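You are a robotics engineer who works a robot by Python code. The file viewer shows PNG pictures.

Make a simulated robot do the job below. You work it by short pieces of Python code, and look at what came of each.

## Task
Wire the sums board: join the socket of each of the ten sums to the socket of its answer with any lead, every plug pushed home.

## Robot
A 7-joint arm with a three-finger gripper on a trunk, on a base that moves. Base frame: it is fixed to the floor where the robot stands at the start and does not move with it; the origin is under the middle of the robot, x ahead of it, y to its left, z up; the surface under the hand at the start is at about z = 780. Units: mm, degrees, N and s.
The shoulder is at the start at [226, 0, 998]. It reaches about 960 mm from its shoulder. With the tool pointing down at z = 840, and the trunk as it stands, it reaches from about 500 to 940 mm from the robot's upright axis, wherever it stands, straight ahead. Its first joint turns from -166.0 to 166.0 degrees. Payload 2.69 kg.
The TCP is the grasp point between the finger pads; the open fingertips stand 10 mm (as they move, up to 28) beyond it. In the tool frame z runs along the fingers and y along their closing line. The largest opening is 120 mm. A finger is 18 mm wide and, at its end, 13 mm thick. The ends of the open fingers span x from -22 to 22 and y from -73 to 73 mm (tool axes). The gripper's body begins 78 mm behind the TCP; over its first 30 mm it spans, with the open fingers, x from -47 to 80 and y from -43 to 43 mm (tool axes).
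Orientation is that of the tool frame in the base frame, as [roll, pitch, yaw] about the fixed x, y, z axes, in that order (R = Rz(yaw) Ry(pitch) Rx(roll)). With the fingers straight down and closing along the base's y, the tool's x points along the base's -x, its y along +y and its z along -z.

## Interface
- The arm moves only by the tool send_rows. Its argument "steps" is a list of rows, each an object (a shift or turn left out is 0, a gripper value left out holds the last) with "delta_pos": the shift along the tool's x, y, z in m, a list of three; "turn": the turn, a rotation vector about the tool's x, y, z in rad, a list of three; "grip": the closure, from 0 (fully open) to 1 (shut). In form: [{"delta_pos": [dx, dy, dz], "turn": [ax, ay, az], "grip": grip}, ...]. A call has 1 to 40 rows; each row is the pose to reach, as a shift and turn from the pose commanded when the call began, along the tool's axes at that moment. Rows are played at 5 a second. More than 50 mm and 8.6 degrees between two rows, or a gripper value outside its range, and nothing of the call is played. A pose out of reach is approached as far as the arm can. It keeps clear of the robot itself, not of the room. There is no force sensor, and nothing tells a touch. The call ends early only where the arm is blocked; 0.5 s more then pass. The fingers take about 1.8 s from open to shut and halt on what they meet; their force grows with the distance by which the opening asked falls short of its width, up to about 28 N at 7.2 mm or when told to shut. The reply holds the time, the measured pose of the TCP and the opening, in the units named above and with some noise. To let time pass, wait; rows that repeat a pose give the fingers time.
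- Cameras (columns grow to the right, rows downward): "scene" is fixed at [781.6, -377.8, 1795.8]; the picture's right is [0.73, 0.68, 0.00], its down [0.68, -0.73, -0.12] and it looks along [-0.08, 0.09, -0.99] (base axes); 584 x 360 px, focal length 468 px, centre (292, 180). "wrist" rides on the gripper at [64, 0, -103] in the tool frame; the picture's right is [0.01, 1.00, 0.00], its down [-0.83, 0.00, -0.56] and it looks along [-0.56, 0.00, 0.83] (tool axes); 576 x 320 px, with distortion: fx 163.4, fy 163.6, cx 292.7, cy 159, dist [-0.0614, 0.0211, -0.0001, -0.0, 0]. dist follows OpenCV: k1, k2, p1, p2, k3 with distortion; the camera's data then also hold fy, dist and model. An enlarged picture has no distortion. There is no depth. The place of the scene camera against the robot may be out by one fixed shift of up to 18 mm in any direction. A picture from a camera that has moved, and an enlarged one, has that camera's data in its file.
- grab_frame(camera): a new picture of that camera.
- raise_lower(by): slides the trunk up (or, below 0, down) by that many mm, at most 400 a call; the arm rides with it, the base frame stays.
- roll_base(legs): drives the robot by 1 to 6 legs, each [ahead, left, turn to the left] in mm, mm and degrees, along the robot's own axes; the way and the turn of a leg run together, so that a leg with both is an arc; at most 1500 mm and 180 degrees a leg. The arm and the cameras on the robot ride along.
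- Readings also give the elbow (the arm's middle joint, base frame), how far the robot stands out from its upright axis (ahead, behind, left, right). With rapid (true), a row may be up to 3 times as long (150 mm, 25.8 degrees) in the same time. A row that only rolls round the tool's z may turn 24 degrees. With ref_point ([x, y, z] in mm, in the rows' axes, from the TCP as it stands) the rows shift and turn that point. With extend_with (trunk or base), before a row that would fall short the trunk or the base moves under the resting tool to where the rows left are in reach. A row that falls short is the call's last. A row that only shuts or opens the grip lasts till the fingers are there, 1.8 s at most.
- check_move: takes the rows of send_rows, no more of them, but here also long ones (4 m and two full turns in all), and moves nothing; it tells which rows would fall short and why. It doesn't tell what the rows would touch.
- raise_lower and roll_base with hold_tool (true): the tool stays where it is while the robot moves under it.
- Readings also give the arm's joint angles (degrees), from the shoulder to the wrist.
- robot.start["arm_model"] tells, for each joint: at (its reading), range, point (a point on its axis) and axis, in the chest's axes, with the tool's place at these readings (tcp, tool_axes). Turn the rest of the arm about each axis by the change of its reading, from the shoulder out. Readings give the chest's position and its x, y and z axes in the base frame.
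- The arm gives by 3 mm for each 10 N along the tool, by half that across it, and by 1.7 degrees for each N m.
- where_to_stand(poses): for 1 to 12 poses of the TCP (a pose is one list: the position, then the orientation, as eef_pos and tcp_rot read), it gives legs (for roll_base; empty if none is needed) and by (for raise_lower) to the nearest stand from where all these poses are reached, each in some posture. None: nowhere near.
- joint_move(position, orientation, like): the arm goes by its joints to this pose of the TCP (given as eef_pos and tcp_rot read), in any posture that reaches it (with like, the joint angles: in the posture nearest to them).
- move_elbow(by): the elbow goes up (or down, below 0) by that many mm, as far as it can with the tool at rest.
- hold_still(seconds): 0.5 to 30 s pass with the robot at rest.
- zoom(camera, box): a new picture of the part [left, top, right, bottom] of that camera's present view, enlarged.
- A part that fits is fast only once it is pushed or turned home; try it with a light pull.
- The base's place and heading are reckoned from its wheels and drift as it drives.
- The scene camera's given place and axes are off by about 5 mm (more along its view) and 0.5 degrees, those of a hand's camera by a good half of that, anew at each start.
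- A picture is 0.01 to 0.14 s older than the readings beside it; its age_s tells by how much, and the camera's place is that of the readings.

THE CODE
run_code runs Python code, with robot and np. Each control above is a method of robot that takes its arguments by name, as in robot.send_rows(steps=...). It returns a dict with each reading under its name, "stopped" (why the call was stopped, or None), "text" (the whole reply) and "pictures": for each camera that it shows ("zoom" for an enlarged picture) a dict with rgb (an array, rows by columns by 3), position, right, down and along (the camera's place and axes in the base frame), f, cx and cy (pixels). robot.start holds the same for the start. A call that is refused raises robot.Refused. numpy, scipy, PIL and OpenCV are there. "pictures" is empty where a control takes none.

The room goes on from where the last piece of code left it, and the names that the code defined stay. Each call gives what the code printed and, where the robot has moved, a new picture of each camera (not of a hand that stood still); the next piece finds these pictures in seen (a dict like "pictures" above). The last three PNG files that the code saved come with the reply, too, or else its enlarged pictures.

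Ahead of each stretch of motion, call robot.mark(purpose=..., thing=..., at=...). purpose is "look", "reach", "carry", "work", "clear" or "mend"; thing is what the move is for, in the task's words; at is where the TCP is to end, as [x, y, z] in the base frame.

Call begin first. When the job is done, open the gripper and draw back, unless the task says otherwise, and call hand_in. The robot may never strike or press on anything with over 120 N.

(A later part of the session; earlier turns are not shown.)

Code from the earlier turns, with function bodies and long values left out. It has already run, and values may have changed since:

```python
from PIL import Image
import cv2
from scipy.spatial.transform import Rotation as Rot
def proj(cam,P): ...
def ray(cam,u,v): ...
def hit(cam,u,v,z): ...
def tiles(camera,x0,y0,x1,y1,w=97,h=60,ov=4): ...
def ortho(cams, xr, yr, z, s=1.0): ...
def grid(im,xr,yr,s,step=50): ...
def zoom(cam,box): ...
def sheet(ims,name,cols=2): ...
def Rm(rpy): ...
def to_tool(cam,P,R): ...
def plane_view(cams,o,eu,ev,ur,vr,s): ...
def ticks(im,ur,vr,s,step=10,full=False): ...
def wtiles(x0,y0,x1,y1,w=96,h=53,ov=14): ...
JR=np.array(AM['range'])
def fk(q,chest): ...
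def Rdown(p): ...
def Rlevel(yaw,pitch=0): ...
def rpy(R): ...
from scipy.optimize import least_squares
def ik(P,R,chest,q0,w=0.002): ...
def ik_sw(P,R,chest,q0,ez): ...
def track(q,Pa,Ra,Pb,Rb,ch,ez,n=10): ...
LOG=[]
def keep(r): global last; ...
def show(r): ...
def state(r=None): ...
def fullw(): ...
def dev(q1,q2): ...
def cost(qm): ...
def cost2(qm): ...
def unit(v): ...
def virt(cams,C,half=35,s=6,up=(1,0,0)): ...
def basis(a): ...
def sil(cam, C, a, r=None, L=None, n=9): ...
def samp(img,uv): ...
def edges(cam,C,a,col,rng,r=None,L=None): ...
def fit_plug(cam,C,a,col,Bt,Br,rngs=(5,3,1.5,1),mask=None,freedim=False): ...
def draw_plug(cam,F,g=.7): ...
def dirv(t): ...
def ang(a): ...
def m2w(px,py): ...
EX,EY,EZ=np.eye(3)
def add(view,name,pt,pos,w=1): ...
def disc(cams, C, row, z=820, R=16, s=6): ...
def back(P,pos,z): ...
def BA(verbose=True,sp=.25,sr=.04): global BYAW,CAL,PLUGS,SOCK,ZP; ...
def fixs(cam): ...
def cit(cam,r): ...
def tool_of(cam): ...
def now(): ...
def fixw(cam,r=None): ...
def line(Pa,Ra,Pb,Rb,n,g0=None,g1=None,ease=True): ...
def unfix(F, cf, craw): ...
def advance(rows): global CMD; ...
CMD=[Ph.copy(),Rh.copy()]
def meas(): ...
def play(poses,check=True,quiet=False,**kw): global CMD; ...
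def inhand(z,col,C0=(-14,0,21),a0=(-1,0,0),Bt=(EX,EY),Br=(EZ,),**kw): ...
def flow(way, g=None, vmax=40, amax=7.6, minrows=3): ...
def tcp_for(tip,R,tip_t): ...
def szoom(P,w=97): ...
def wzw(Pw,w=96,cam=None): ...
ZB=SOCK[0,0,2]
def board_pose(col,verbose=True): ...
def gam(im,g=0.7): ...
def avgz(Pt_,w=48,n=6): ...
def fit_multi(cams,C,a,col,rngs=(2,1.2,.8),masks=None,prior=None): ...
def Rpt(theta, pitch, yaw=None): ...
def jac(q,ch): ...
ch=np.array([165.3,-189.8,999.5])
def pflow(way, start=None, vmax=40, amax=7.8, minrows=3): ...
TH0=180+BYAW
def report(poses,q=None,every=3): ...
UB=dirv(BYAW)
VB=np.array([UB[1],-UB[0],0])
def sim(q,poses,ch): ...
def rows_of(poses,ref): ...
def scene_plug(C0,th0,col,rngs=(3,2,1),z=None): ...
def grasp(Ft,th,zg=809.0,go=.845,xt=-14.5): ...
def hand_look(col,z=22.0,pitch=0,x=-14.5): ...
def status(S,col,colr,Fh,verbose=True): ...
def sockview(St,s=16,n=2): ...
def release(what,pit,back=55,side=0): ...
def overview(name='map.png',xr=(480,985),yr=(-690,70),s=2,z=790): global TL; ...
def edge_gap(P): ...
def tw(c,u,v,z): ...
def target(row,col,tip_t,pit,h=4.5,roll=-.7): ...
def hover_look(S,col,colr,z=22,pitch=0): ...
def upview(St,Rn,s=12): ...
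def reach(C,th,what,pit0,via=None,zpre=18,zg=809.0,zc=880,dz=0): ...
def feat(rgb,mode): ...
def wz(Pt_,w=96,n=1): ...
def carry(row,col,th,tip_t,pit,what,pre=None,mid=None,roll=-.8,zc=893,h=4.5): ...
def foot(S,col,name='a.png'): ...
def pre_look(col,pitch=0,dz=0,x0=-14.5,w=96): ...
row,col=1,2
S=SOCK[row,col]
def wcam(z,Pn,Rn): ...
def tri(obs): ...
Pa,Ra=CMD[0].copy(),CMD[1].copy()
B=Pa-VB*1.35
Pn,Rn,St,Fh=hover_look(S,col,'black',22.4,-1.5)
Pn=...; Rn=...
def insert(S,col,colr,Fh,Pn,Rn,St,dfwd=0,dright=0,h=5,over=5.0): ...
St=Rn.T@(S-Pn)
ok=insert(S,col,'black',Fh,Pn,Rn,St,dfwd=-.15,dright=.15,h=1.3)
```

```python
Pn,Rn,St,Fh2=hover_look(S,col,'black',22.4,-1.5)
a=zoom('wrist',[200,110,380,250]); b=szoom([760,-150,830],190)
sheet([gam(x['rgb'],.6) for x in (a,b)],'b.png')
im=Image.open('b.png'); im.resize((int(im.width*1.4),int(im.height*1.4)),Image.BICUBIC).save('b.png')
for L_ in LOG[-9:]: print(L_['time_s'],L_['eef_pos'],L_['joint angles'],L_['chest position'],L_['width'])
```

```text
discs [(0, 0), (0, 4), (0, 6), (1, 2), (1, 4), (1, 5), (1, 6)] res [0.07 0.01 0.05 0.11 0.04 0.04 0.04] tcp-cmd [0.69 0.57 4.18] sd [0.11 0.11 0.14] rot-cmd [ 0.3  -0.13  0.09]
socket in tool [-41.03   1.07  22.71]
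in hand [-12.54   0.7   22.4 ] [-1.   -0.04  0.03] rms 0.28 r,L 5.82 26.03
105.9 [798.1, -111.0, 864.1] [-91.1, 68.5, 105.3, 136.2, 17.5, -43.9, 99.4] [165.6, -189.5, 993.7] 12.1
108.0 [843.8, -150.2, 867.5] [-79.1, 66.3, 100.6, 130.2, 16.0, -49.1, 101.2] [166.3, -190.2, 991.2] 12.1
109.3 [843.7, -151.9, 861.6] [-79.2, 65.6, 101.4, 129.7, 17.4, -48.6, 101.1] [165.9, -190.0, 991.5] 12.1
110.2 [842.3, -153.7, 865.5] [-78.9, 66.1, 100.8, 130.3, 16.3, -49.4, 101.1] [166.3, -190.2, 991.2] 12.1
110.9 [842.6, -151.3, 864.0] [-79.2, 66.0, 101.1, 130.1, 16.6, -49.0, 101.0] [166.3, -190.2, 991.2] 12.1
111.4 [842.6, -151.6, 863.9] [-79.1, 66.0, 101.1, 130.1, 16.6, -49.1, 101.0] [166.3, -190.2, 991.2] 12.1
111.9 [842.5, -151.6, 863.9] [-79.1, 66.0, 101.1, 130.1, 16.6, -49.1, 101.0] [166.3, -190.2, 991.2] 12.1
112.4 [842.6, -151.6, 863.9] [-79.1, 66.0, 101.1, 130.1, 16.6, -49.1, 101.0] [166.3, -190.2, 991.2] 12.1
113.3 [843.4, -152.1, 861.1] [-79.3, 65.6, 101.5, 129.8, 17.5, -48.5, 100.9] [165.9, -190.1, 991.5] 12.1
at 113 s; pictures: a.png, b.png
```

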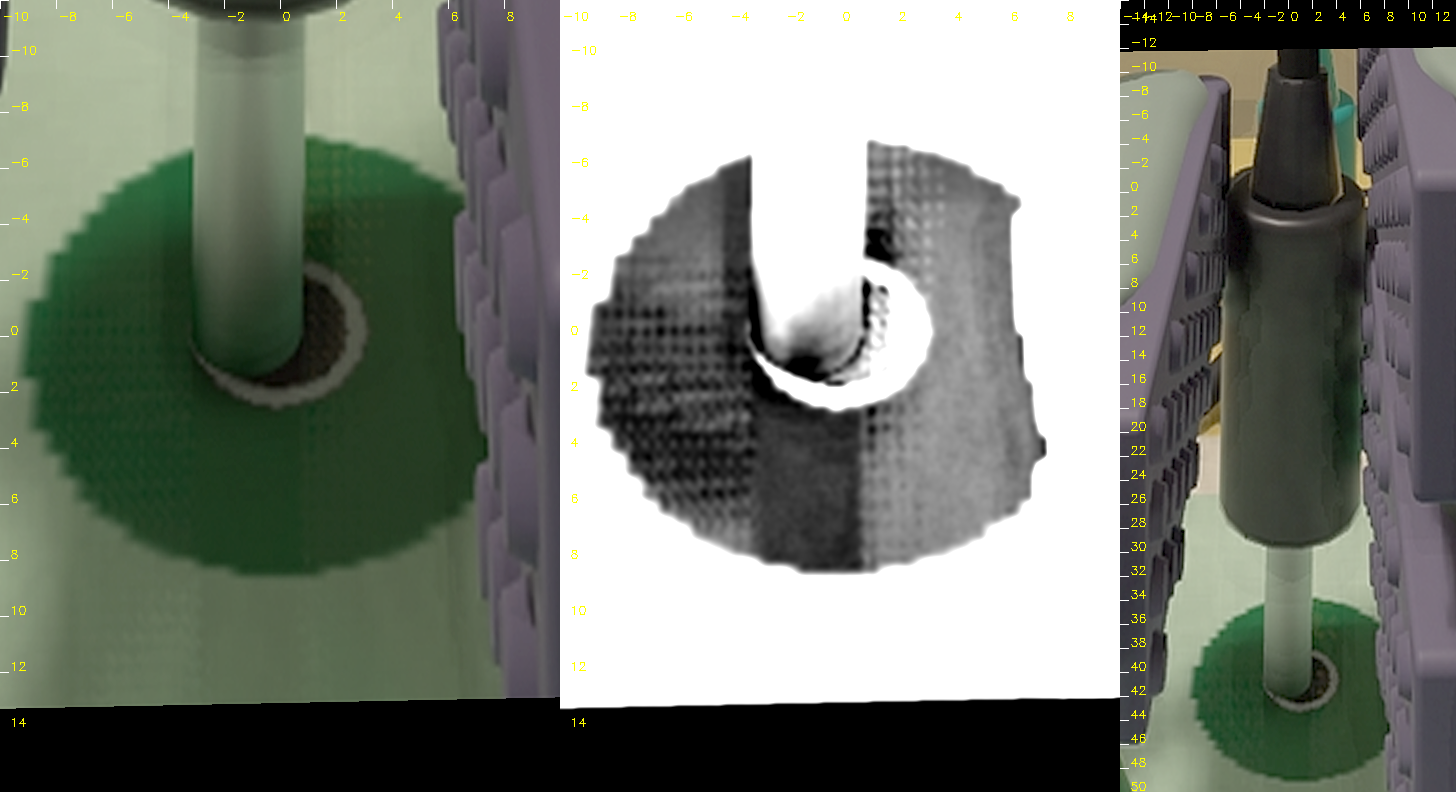

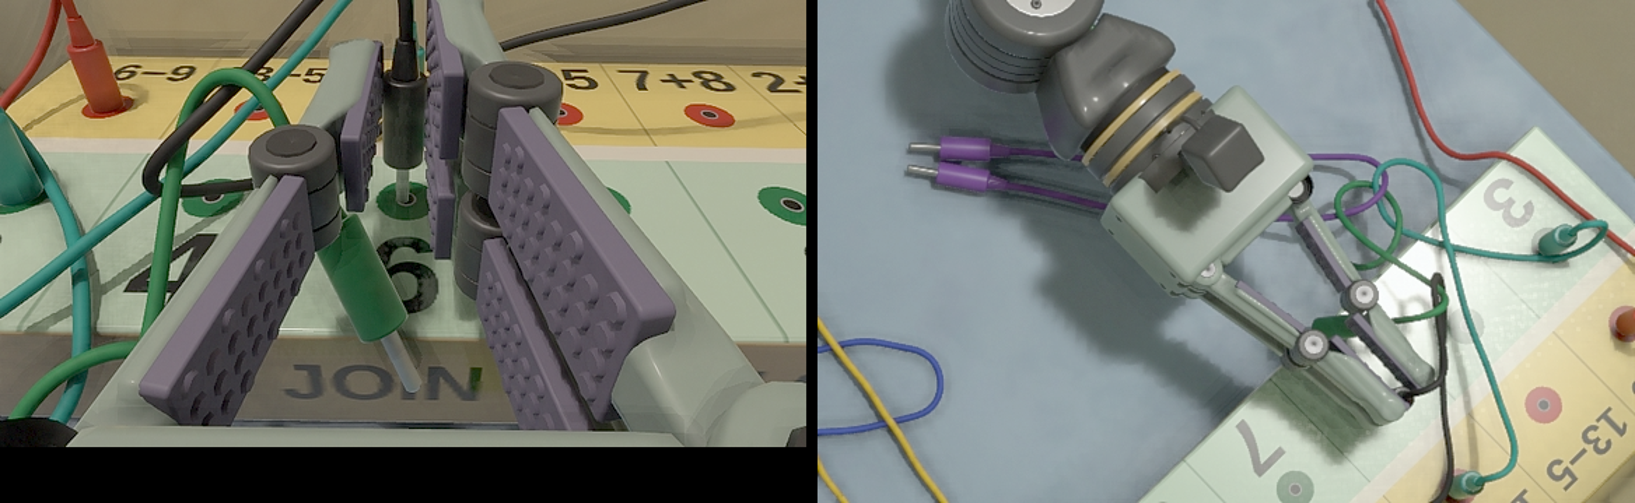

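```python
Pa,Ra=CMD[0].copy(),CMD[1].copy()
robot.mark(purpose='mend',thing='ease the black pin off the rim into the socket',at=(Pa+[0,0,2.6]).tolist())
B=Pa+[0,0,2.6]+VB*.35
play([(B,Ra,1),(B,Ra,1),(B,Ra,1)])
Pn,Rn,St,Fh2=hover_look(S,col,'black',22.4,-1.5)
```

```text
t 114.0 cmd [ 842.72 -152.05  860.56] err [-0.17 -0.33  1.59] rot err [0.3  0.05 0.1 ] w 12.1 q [-79.3, 65.8, 101.4, 130.1, 17.1, -49.0, 100.9] elbow [356.9, 122.5, 836.4]
discs [(0, 4), (0, 6), (1, 2), (1, 4), (1, 5), (1, 6)] res [0.1  0.04 0.07 0.04 0.05 0.02] tcp-cmd [-0.53  0.41  2.33] sd [0.17 0.12 0.17] rot-cmd [0.29 0.06 0.13]
socket in tool [-41.67   0.48  24.08]
in hand [-12.46   0.46  22.4 ] [-1.   -0.02  0.03] rms 0.27 r,L 5.85 26.08
at 114 s; pictures: scene, wrist, a.png
```

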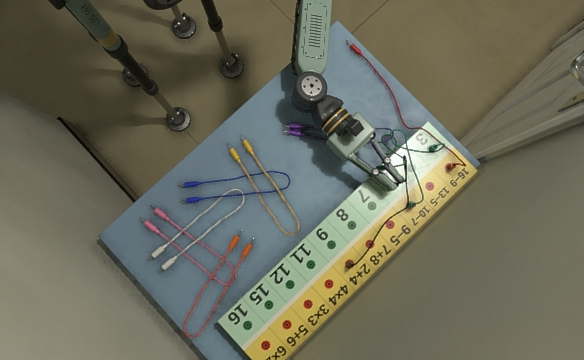

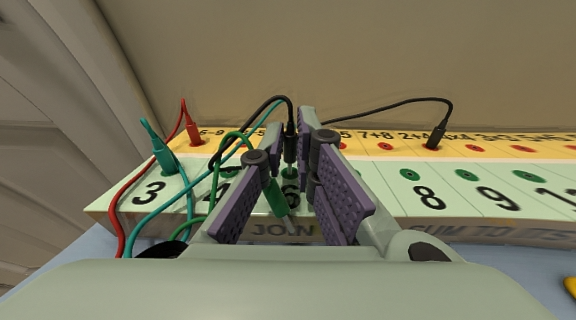

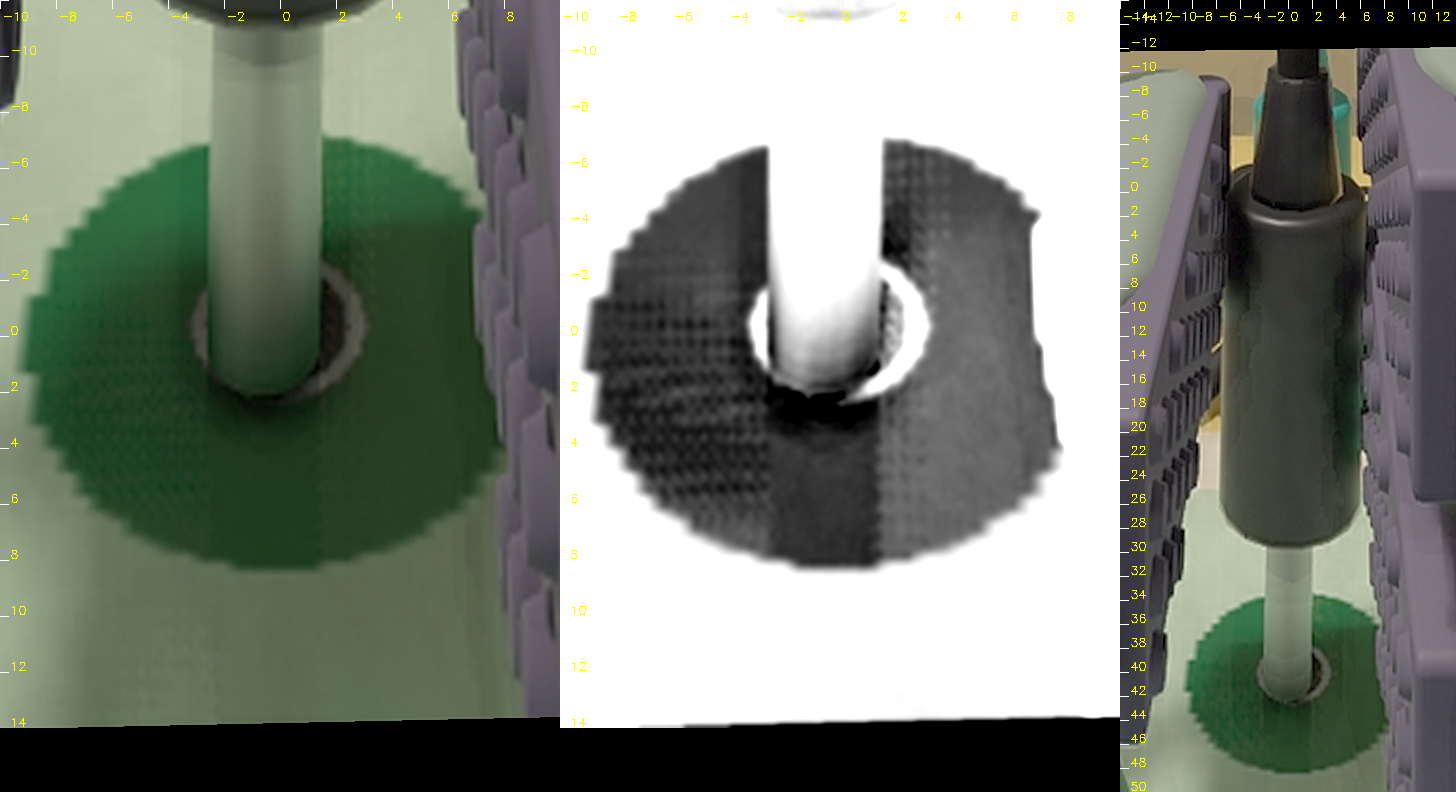

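```python
Ra=CMD[1].copy(); Pa=CMD[0].copy()
B=Pa-VB*.35+UB*.1+[0,0,2.5]
play(line(Pa,Ra,B,Ra,4,1,1)+[(B,Ra,1)]*2,quiet=True)
Pn,Rn,_=board_pose(col); St=Rn.T@(S-Pn); print(St)
tip_t=np.array([-41.6,-.1,23.1]); e=S-(Pn+Rn@tip_t); print('to go',e)
i1=foot(S,col,None)
B2=B+[e[0],e[1],0]
rows=[(B2,Ra,1)]*(2 if np.hypot(*e[:2])>.2 else 0)+line(B2,Ra,B2+[0,0,e[2]-1.5],Ra,7,1,1,ease=False)
play(rows,quiet=True)
Pn,Rn,_=board_pose(col); St=Rn.T@(S-Pn); print(St)
sheet([i1,foot(S,col,None)],'a.png')
```

```text
discs [(0, 4), (0, 5), (0, 6), (1, 2), (1, 4), (1, 5), (1, 6)] res [0.04 0.04 0.02 0.04 0.04 0.01 0.03] tcp-cmd [-0.1  -0.69  0.79] sd [0.17 0.12 0.16] rot-cmd [0.08 0.17 0.13]
[-42.6   -0.4   23.57]
to go [ 0.46  0.27 -1.02]
flush shoulder expected at 5.28
discs [(0, 0), (0, 4), (0, 6), (1, 2), (1, 4), (1, 5), (1, 6)] res [0.02 0.07 0.03 0.08 0.03 0.05 0.02] tcp-cmd [0.4  0.31 2.18] sd [0.11 0.11 0.14] rot-cmd [0.19 0.15 0.13]
[-41.51   1.01  22.65]
flush shoulder expected at 5.27
at 117 s; pictures: scene, wrist, a.png
```

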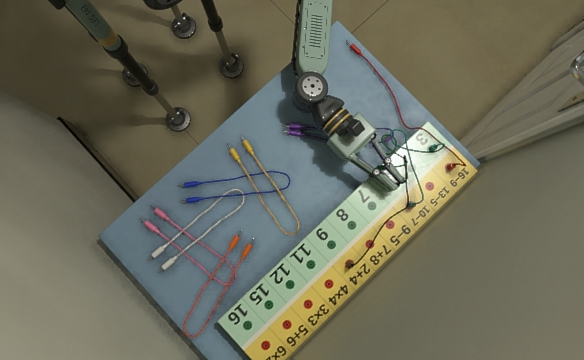

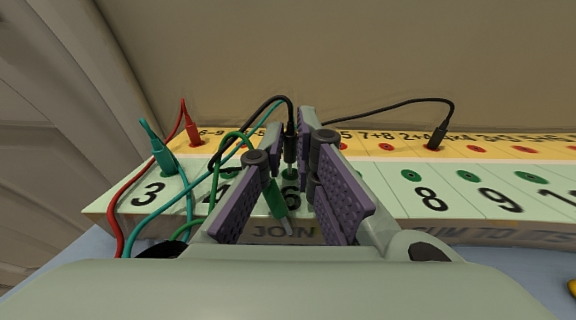

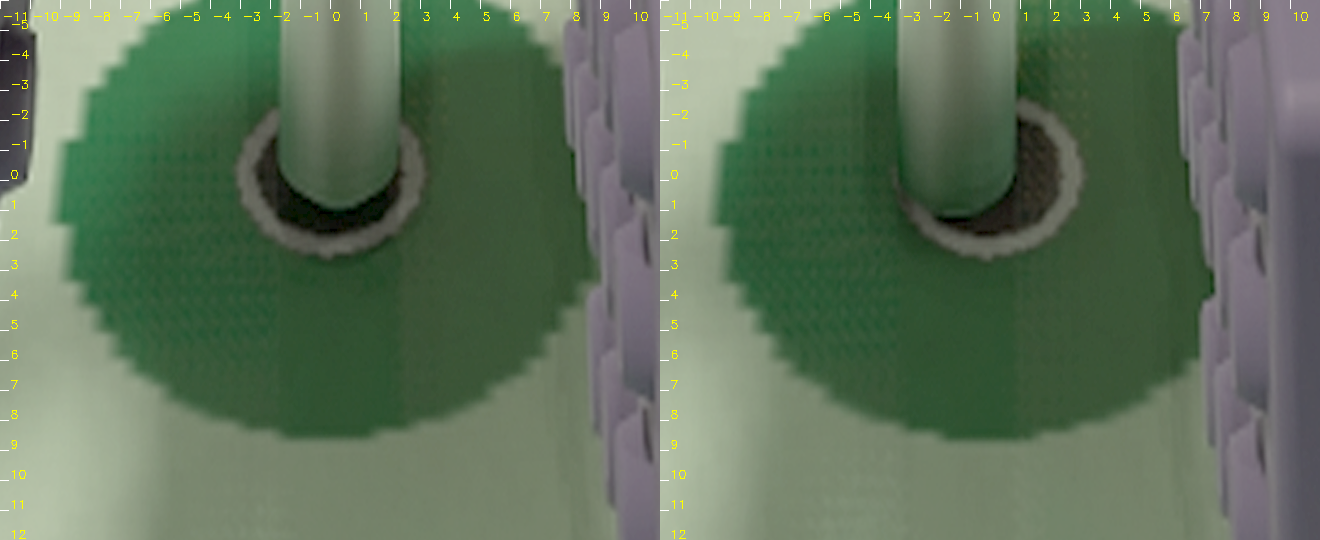

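```python
Ra=CMD[1].copy(); Pa=CMD[0].copy()
B=Pa+VB*1.3-UB*.35
play(line(Pa,Ra,B,Ra,4,1,1,ease=False)+[(B,Ra,1)],quiet=True)
Pn,Rn,_=board_pose(col); St=Rn.T@(S-Pn); print(St)
foot(S,col);
```

```text
discs [(0, 4), (0, 5), (0, 6), (1, 2), (1, 4), (1, 5), (1, 6)] res [0.06 0.04 0.07 0.06 0.06 0.04 0.02] tcp-cmd [0.38 0.19 2.6 ] sd [0.17 0.13 0.17] rot-cmd [0.24 0.13 0.09]
[-41.92  -0.39  23.01]
flush shoulder expected at 5.27
at 118 s; pictures: scene, wrist, a.png
```

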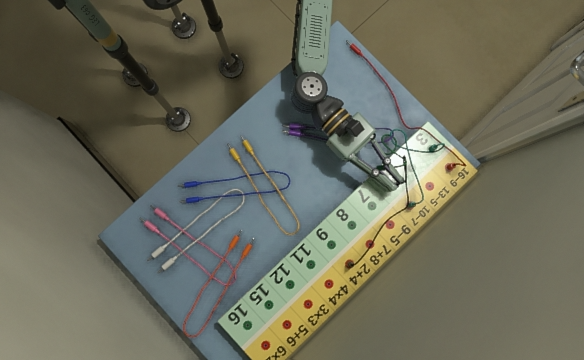

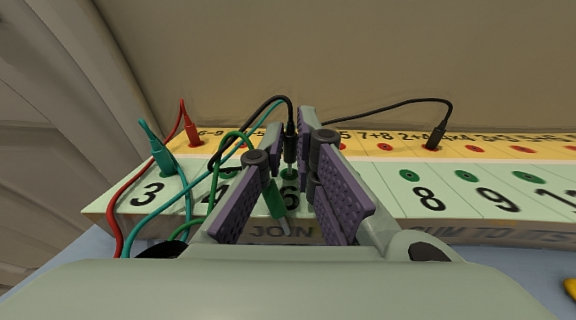

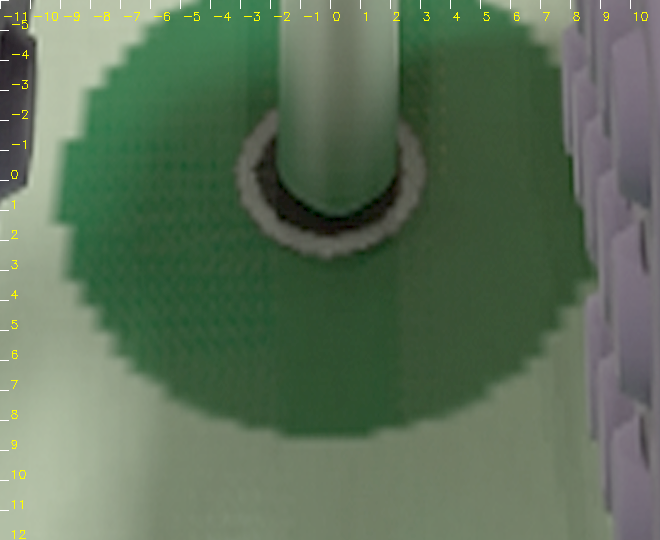

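```python
UB0,VB0=UB.copy(),VB.copy()
def edge_gap(P): return (SOCK[1,0]-np.array(P))@UB0-48.3
HY=0.0
def set_heading(y):
    global HY,UB,VB,TH0
    HY=y; UB=dirv(BYAW+y); VB=np.array([UB[1],-UB[0],0]); TH0=180+BYAW+y
def Rpt(theta,pitch):
    return Rlevel(BYAW+HY,pitch)@Rot.from_rotvec([0,0,-np.radians(theta-TH0)]).as_matrix()
Pa,Ra=CMD[0].copy(),CMD[1].copy(); tipw=Pa+Ra@tip_t
def yawed(deg,dz,tw_=None):
    Q=Rot.from_euler('z',deg,degrees=True).as_matrix(); R=Q@Ra
    return (tipw if tw_ is None else tw_)+[0,0,dz]-R@tip_t,R
fin=S+[-.2,.35,0]
robot.mark(purpose='mend',thing='swing the fingers clear of the propped green plug',at=yawed(28,4,fin)[0].tolist())
rows=flow([yawed(0,9),yawed(14,12),yawed(26,9,fin),yawed(28,3.5,fin)],1.0,vmax=8,amax=6); rows+=[rows[-1]]*2
report(rows); play(rows)
set_heading(28)
Pn,Rn,St,Fh=hover_look(S,col,'black',22.4,-1.5)
a=zoom('wrist',[180,100,360,240]); b=szoom([830,-150,830],130)
sheet([gam(x['rgb'],.6) for x in (a,b)],'b.png')
im=Image.open('b.png'); im.resize((int(im.width*1.4),int(im.height*1.4)),Image.BICUBIC).save('b.png')
```

```text
rows 10 end q [-58.  56.  95. 125.  30. -89. 105.] elbow [450.  44. 794.] elbow z 794.0 841.0 margins [ 85.  59.  45.  16. 134.  26.  67.] min|q6| 49.0
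STOPPED time_s: 120.1
eef_pos: [843.0, -158.9, 875.7]
tcp_rot: [161.9, -88.7, 35.9]
width: 12.1
joint angles: [-63.7, 59.4, 95.9, 128.9, 24.4, -81.7, 104.5]
elbow: [434.2, 71.1, 807.0]
joints allow a turn about the tool's z of: [130.0, -320.0]
trunk travel left (down, up): [-570.0, 44.0]
robot x, y, heading: [36.3, -191.2, -0.1]
stands out: [836.0, 306.0, 335.0, 306.0]
chest position: [165.9, -190.6, 991.2]
chest axes: [[1.0, 0.0006, 0.0006], [-0.0006, 1.0, 0.0004], [-0.0006, -0.0004, 1.0]]
stopped in row 7: the arm was blocked; the commanded pose is now the measured one
Traceback (most recent call last):
  File "code77", line 17, in <module>
    report(rows); play(rows)
                  ~~~~^^^^^^
  File "code24", line 22, in play
    print('STOPPED',r['text']); CMD=list(meas()); raise RuntimeError('stopped')
                                                  ^^^^^^^^^^^^^^^^^^^^^^^^^^^^^
RuntimeError: stopped
at 120 s; pictures: scene, wrist
```

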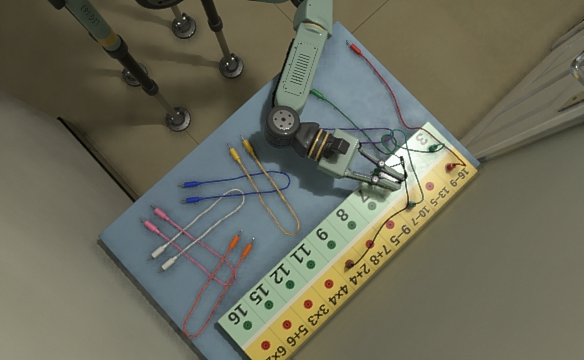

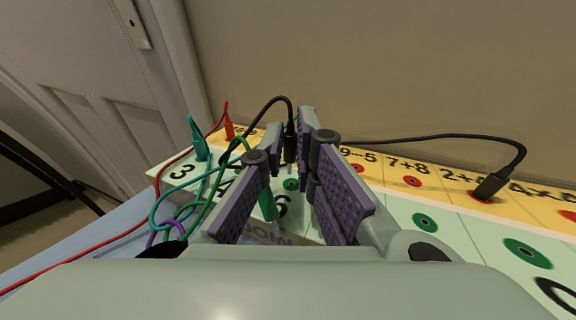

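```python
def clearance(q):
    pts=fk(q,ch)[2]; worst=1e9
    for A,B_ in ((pts[1],pts[3]),(pts[3],pts[5])):
        for t in np.linspace(0,1,14):
            p=A+(B_-A)*t; ex=527+0.06*(p[1]-50)
            dx=max(ex-p[0],0); dy=max(p[1]-58,-680-p[1],0)
            worst=min(worst,np.linalg.norm([dx,dy,max(p[2]-781.5,0)]))
    return worst
def report(poses,q=None,gate=True):
    global ch
    ch=np.array(last['chest position']); o=sim(last['joint angles'] if q is None else q,poses,ch)
    m=np.minimum(o[:,:7]-JR[:,0],JR[:,1]-o[:,:7]).min(0); cl=min(clearance(x[:7]) for x in o)
    print('rows',len(poses),'end q',o[-1,:7].round(),'elbow',o[-1,7:].round(),'elbow z',o[:,9].min().round(),o[:,9].max().round(),'margins',m.round(),'min|q6|',np.abs(o[:,5]).min().round(),'clear',round(cl))
    if gate and cl<64: raise RuntimeError('forearm too low')
    return o
ch=np.array(last['chest position']); print('now',clearance(np.array(last['joint angles'])),'before',clearance(np.array([-79.3,65.6,101.5,129.8,17.5,-48.5,100.9])))
r=keep(robot.move_elbow(by=130)); show(r)
keep(robot.hold_still(seconds=.5))
Pn,Rn,_=board_pose(col); CMD=[Pn-[.2,-.3,.6],Rn]
rows=flow([yawed(27,8,fin),yawed(28,3.5,fin)],1.0,vmax=8,amax=5); rows+=[rows[-1]]*2
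report(rows); play(rows)
set_heading(28)
Pn,Rn,St,Fh=hover_look(S,col,'black',22.4,-1.5)
a=zoom('wrist',[180,100,360,240]); b=szoom([830,-150,830],130)
sheet([gam(x['rgb'],.6) for x in (a,b)],'b.png')
im=Image.open('b.png'); im.resize((int(im.width*1.4),int(im.height*1.4)),Image.BICUBIC).save('b.png')
```

```text
now 54.21515503058098 before 73.32310390355767
t 121.5 pos [844.8, -159.4, 875.2] rot [161.5, -88.6, 36.4] w 12.1 q [-59.1, 81.8, 105.8, 128.8, 15.2, -89.6, 82.7] elbow [478.3, 99.4, 931.0] chest [166.1, -190.1, 994.6] stopped None
discs [(0, 4), (0, 5), (1, 2), (1, 4)] res [0.03 0.04 0.01 0.06] tcp-cmd [ 1.    0.67 -0.22] sd [0.15 0.18 0.16] rot-cmd [ 0.06  0.11 -0.1 ]
rows 6 end q [-54.  79. 105. 126.  15. -98.  84.] elbow [501.  74. 918.] elbow z 918.0 929.0 margins [106.  43.  42.  19. 149.  17.  88.] min|q6| 92.0 clear 91
t 123.3 cmd [ 844.75 -162.15  866.26] err [-0.82 -0.33 -0.11] rot err [ 0.08 -0.38  0.12] w 12.1 q [-53.9, 79.1, 105.1, 125.5, 15.6, -98.5, 83.7] elbow [499.8, 73.3, 914.7]
discs [(0, 3), (0, 4), (1, 2)] res [0.06 0.02 0.07] tcp-cmd [-0.16  0.28  0.35] sd [0.17 0.2  0.18] rot-cmd [ 0.12 -0.37  0.09]
socket in tool [-45.61   0.59  22.96]
in hand [-12.49   0.35  22.4 ] [-1.   -0.    0.03] rms 0.25 r,L 5.86 25.63
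at 123 s; pictures: scene, wrist, a.png, b.png
```

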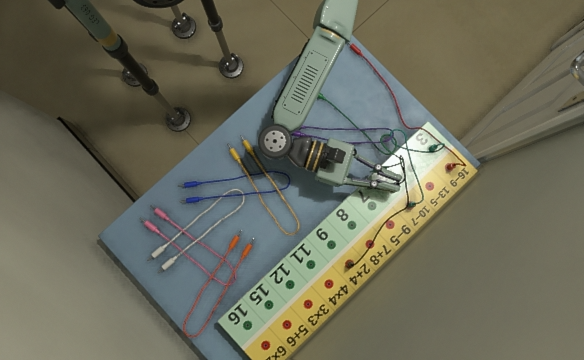

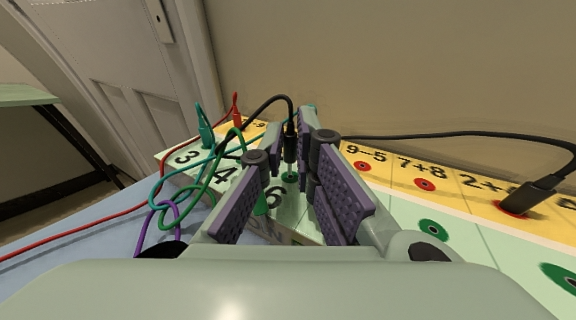

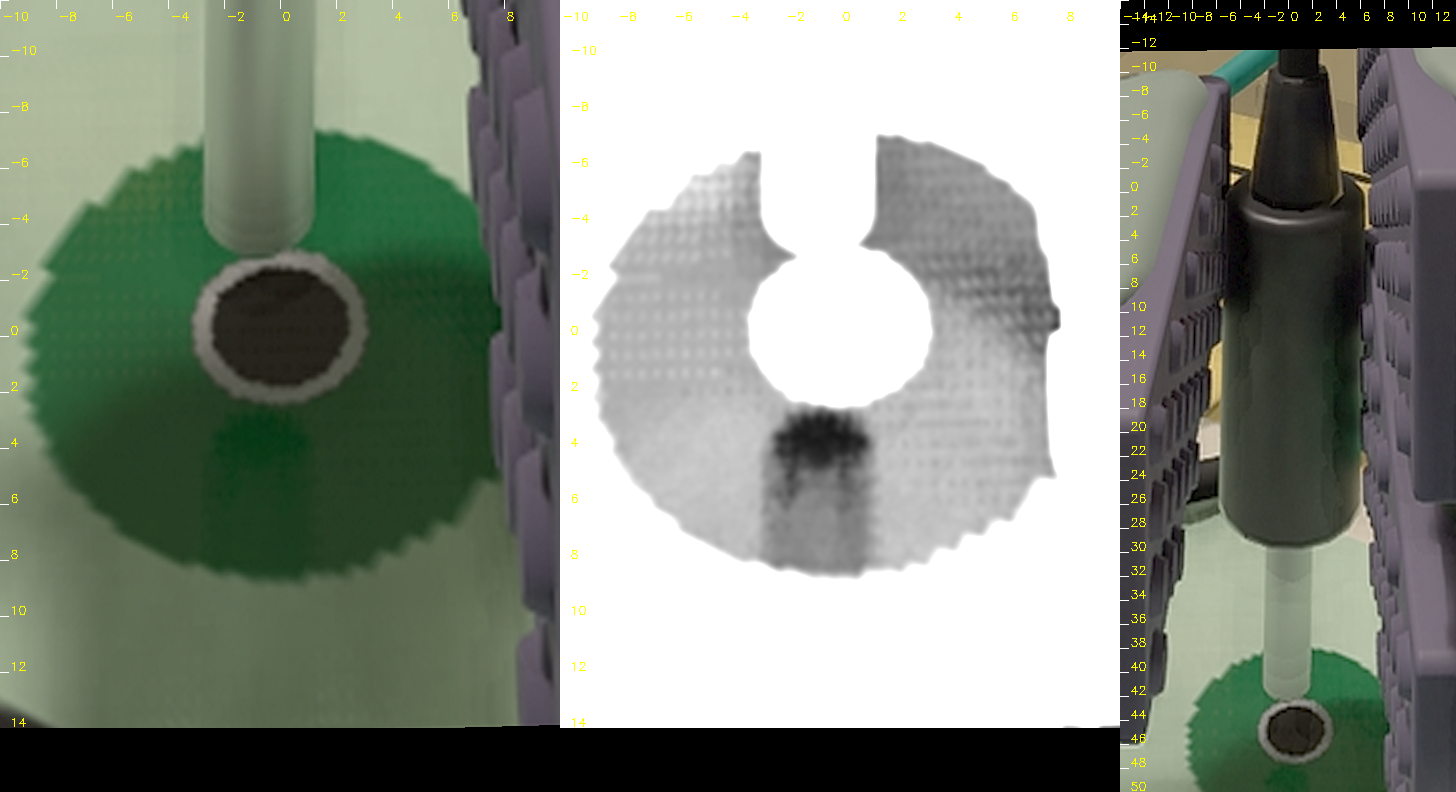

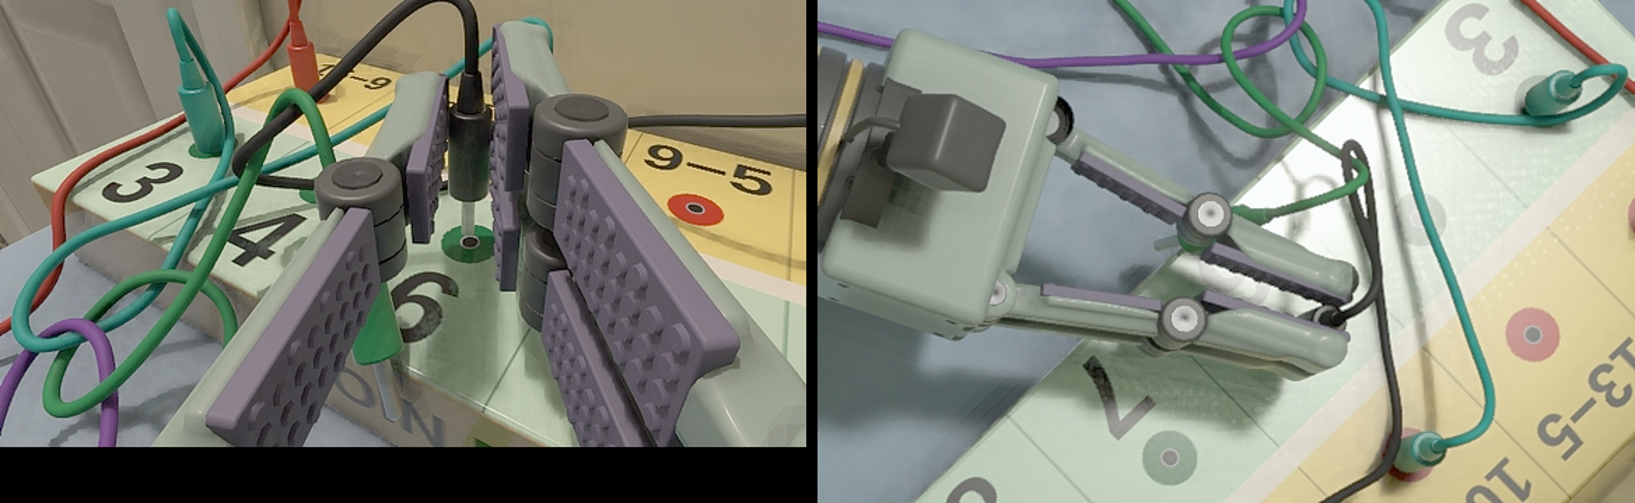

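```python
ok=insert(S,col,'black',Fh,Pn,Rn,St,dfwd=-.1,dright=.7,h=4.0); print(ok)
a=zoom('wrist',[180,100,360,240]); b=szoom([830,-150,830],130)
sheet([gam(x['rgb'],.6) for x in (a,b)],'b.png')
```

```text
travel 20.3
  socket in tool [-38.17  -0.19  22.59] plug [-12.6    0.45  22.4 ] gap 13.17 lag [0.12 0.27 1.37] n 5
  socket in tool [-25.74  -0.06  22.5 ] plug [-13.28   0.5   22.4 ] gap 0.06 lag [-0.28  0.2   5.54] n 4
  socket in tool [-25.82  -0.07  22.75] plug [-13.28   0.58  22.4 ] gap 0.14 lag [-0.09  0.2  -0.6 ] n 3
flush shoulder expected at 4.38
t 126.8 elbow [502.4, 68.7, 913.8]
True
at 127 s; pictures: scene, wrist, a.png, b.png
```

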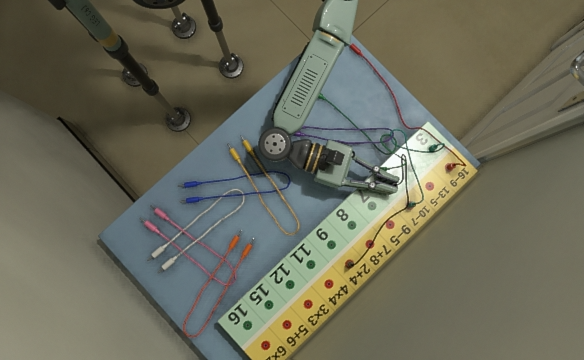

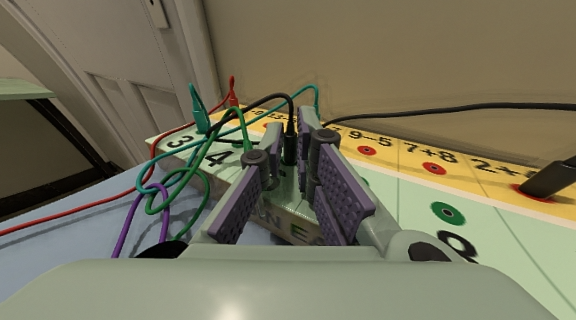

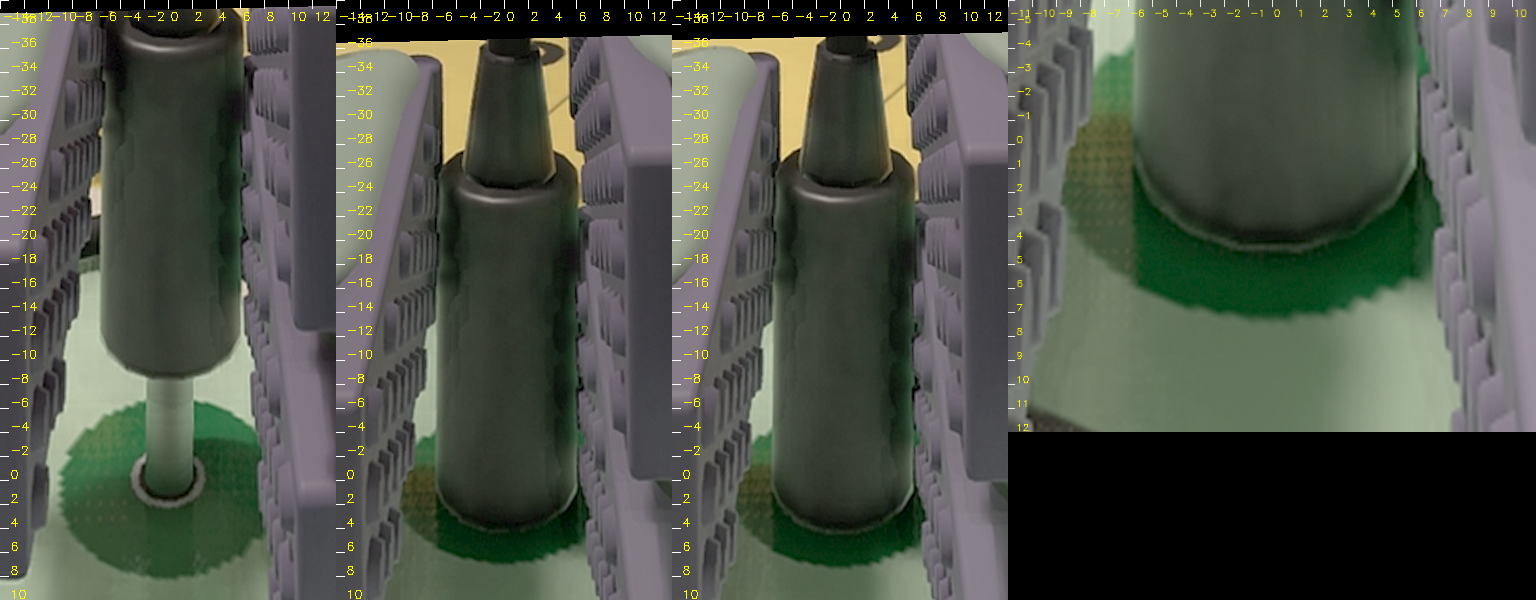

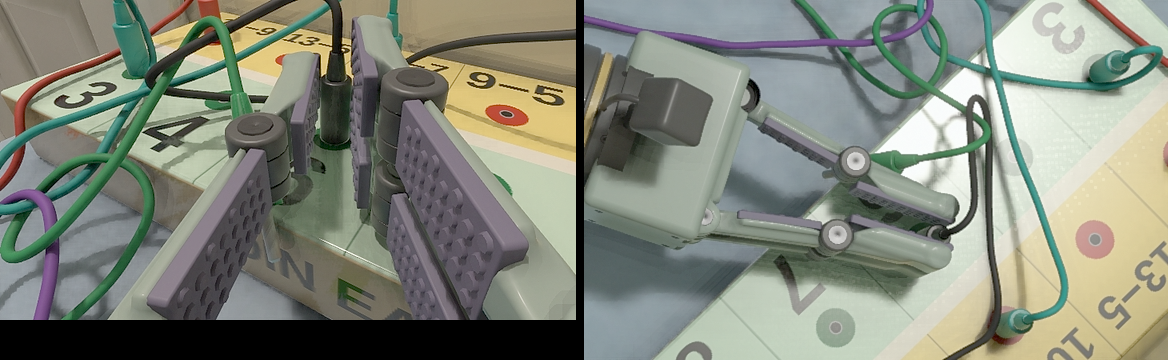

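```python
def release(what,pit,back=55,side=0,up=18):
    Pa,Ra=CMD[0].copy(),CMD[1].copy(); P1=Pa-UB*back+[0,0,up]+VB*side
    robot.mark(purpose='clear',thing=what,at=P1.tolist())
    rows=[(Pa-[0,0,.8],Ra,.82)]+pflow([(Pa-UB*24+[0,0,up*.3],TH0,pit,.82),(P1,TH0,pit+6,.82)],(Pa-[0,0,.8],Ra,TH0,pit,.82))
    report(rows); play(rows)
release('black plug in the socket of answer 6',1.5,back=75,side=8,up=26)
overview()
a=zoom('wrist',[170,90,350,230]); b=szoom([830,-130,830],130)
sheet([gam(x['rgb'],.6) for x in (a,b)],'b.png')
im=Image.open('b.png'); im.resize((int(im.width*1.4),int(im.height*1.4)),Image.BICUBIC).save('b.png')
```

```text
rows 5 end q [ -51.   78.  102.  137.    9. -111.   88.] elbow [514.  59. 910.] elbow z 910.0 914.0 margins [110.  45.  40.  10. 148.   4.  84.] min|q6| 98.0 clear 71
t 128.6 cmd [ 780.09 -201.32  873.52] err [-1.04 -1.7   0.02] rot err [ 0.22 -0.01  0.22] w 21.7 q [-50.3, 77.9, 101.8, 136.3, 9.1, -111.9, 88.1] elbow [514.8, 57.8, 909.8]
at 129 s; pictures: scene, wrist, map.png, b.png
```

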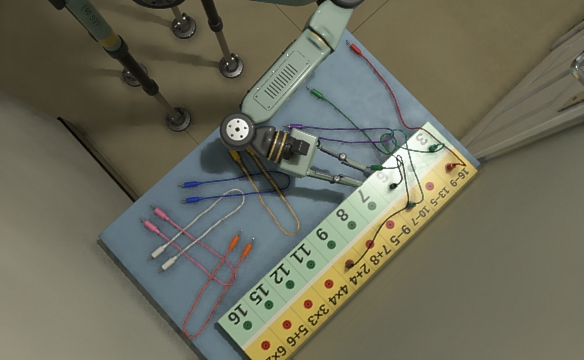

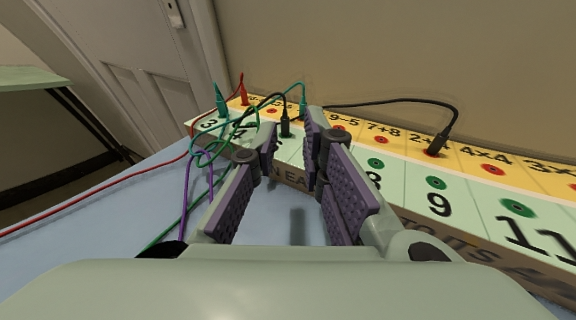

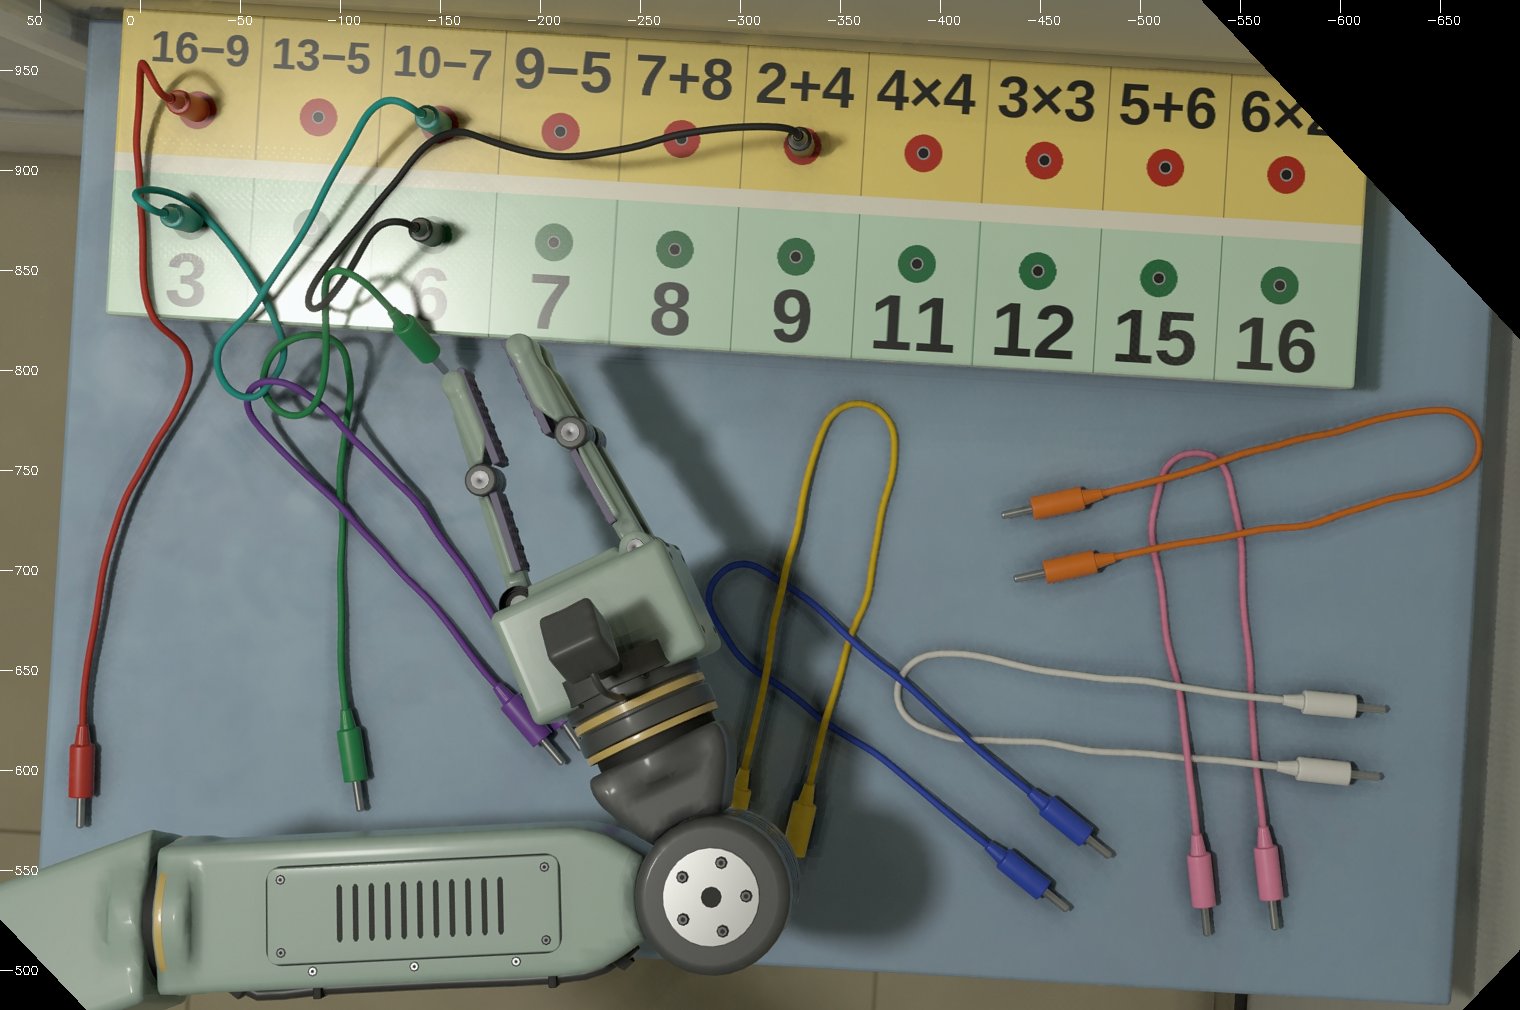

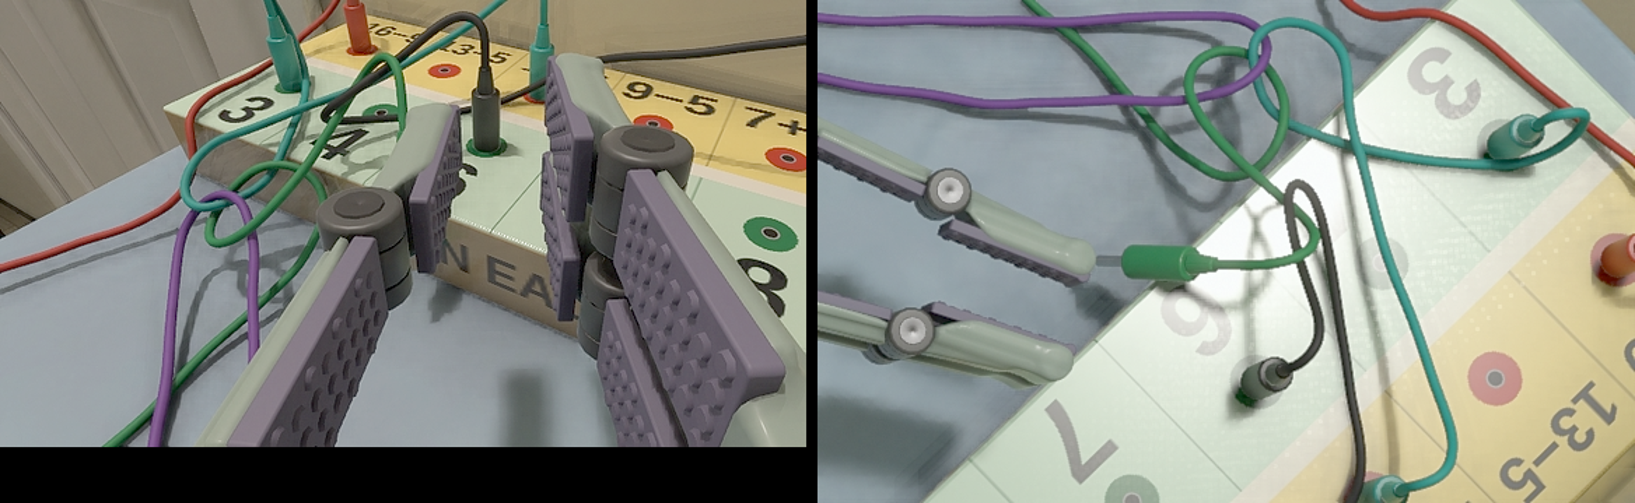

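```python
def axis(th,p): return np.array([np.cos(np.radians(th))*np.cos(np.radians(p)),np.sin(np.radians(th))*np.cos(np.radians(p)),-np.sin(np.radians(p))])
cs_=fixs(szoom([815,-145,830],70)); C0=hit(fixs(b),(1160-818)/1.4,262/1.4,830); v=virt([cs_],C0,40,8)
for p0 in (25,40):
    a0=axis(223,p0); F=fit_plug(v,C0,a0,'green',[EX,EY],[EZ,np.cross(EZ,dirv(223))],rngs=(2,1.5,1)); print(F['C'],ang(F['a'])%360,np.degrees(np.arcsin(-F['a'][2])),F['rms'])
# height at which the body touches the board's edge
def edge_dist(C,a):
    ts=np.linspace(-13,13,53); P=C+ts[:,None]*a
    g=np.array([edge_gap(p) for p in P]); return np.min(np.hypot(np.maximum(g+.5,0),np.maximum(P[:,2]-ZB,0)))
for z_ in (824,826,828,830,832):
    Cz=back(F['C'],v['position'],z_); print(z_,Cz,edge_dist(Cz,F['a']))
Image.fromarray(draw_plug(v,F)).save('a.png')
```

```text
[ 815.57 -147.17  830.  ] 214.53854665865066 40.40243684422268 0.23579792927652984
[ 814.48 -148.09  830.  ] 206.20859303273352 57.839851891770635 0.20261929144951873
824 [ 814.68 -146.62  824.  ] 4.169457677319039
826 [ 814.61 -147.11  826.  ] 5.1587488295159085
828 [ 814.55 -147.6   828.  ] 6.155377890366943
830 [ 814.48 -148.09  830.  ] 7.145684404073654
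832 [ 814.41 -148.58  832.  ] 8.139147035139848
at 129 s; pictures: a.png
```

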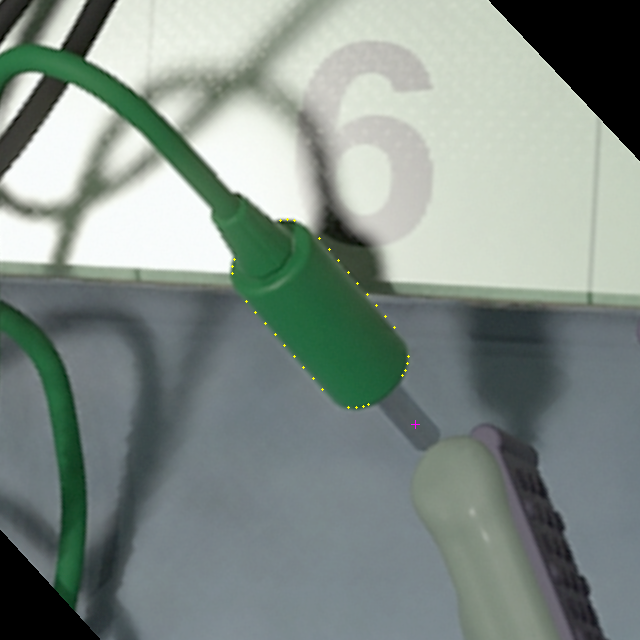

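```python
def two_point(v,uvA,uvB,L,zc):
    dA=ray(v,*uvA); dB=ray(v,*uvB); o=v['position']
    def f(t): A=o+dA*t[0]; B=o+dB*t[1]; return [np.linalg.norm(A-B)-L,(A+(B-A)*23/L)[2]-zc]
    t0=(zc-o[2])/dA[2]; s=least_squares(f,[t0-15,t0+15]); A=o+dA*s.x[0]; B=o+dB*s.x[1]
    return A+(B-A)*23/L,unit(B-A)
for z_ in (825,828,831):
    Cg,ag=two_point(v,(232,208),(428,437),50.5,z_); print(Cg,ang(ag)%360,np.degrees(np.arcsin(-ag[2])),edge_dist(Cg,ag))
Cg,ag=two_point(v,(232,208),(428,437),50.5,828)
thg=ang(ag)%360; pg=np.degrees(np.arcsin(-ag[2]))
beta=36; pitch_g=90-(pg-beta)
Pa,Ra=CMD[0].copy(),CMD[1].copy()
set_heading(thg-180-BYAW); Rg=Rpt(TH0,pitch_g); print(Rg.T@ag)
Pd=Cg-Rg@np.array([-12.5,.4,23.2]); Pg=Pd-Rg[:,2]*42
robot.mark(purpose='reach',thing='green lead, the plug on the edge of the board',at=Pd.tolist())
rows=flow([(Pa+[-2,10,22],Rpt(TH0,35)),(Pg+[-3,-3,8],Rpt(TH0,pitch_g-8)),(Pg,Rg)],.80,amax=7.5); rows+=[rows[-1]]
report(rows); play(rows)
Pn,Rn,_=board_pose(2)
zw=wz(Rn.T@(Cg-Pn),96); 
def to_world(t,Pn,Rn):
    c=dict(t); c['position']=Pn+Rn@t['position']
    for k in('right','down','along'): c[k]=Rn@t[k]
    return c
vw=virt([to_world(zw,Pn,Rn)],Cg,30,10,up=dirv(thg+180))
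F=fit_multi([v,vw],Cg,ag,'green',rngs=(3,2,1.2,.8)); print(F['C'],ang(F['a'])%360,np.degrees(np.arcsin(-F['a'][2])),F['rms'])
sheet([draw_plug(v,F),draw_plug(vw,F)],'a.png')
```

```text
[ 814.66 -147.11  825.  ] 209.75600507584406 50.749860922899906 4.872317063387304
[ 814.55 -147.85  828.  ] 209.675767802144 50.94370757013465 6.603290406725987
[ 814.45 -148.58  831.  ] 209.59517731726427 51.136738935735245 8.317437830604078
[-0.81 -0.    0.59]
rows 12 end q [ -47.   81.   63.  102.  -70. -115.  106.] elbow [533.  49. 954.] elbow z 901.0 954.0 margins [113.  42.  49.  10.  94.   0.  66.] min|q6| 112.0 clear 120
t 131.3 cmd [ 810.24 -149.85  894.22] err [-0.58 -1.28  0.52] rot err [-0.25 -0.14  0.22] w 24.1 q [-52.2, 95.9, 75.5, 101.7, -84.0, -99.9, 101.9] elbow [512.5, 71.2, 1037.9]
discs [(0, 3), (0, 6), (1, 1), (1, 2), (1, 3), (1, 4), (1, 5), (1, 6)] res [0.05 0.   0.04 0.03 0.03 0.04 0.04 0.02] tcp-cmd [-0.61 -0.52 -0.28] sd [0.18 0.11 0.14] rot-cmd [-0.25 -0.13  0.24]
[ 814.32 -149.07  834.46] 207.44420681653813 55.610378193847865 0.15767271785649412
at 131 s; pictures: scene, wrist, a.png
```

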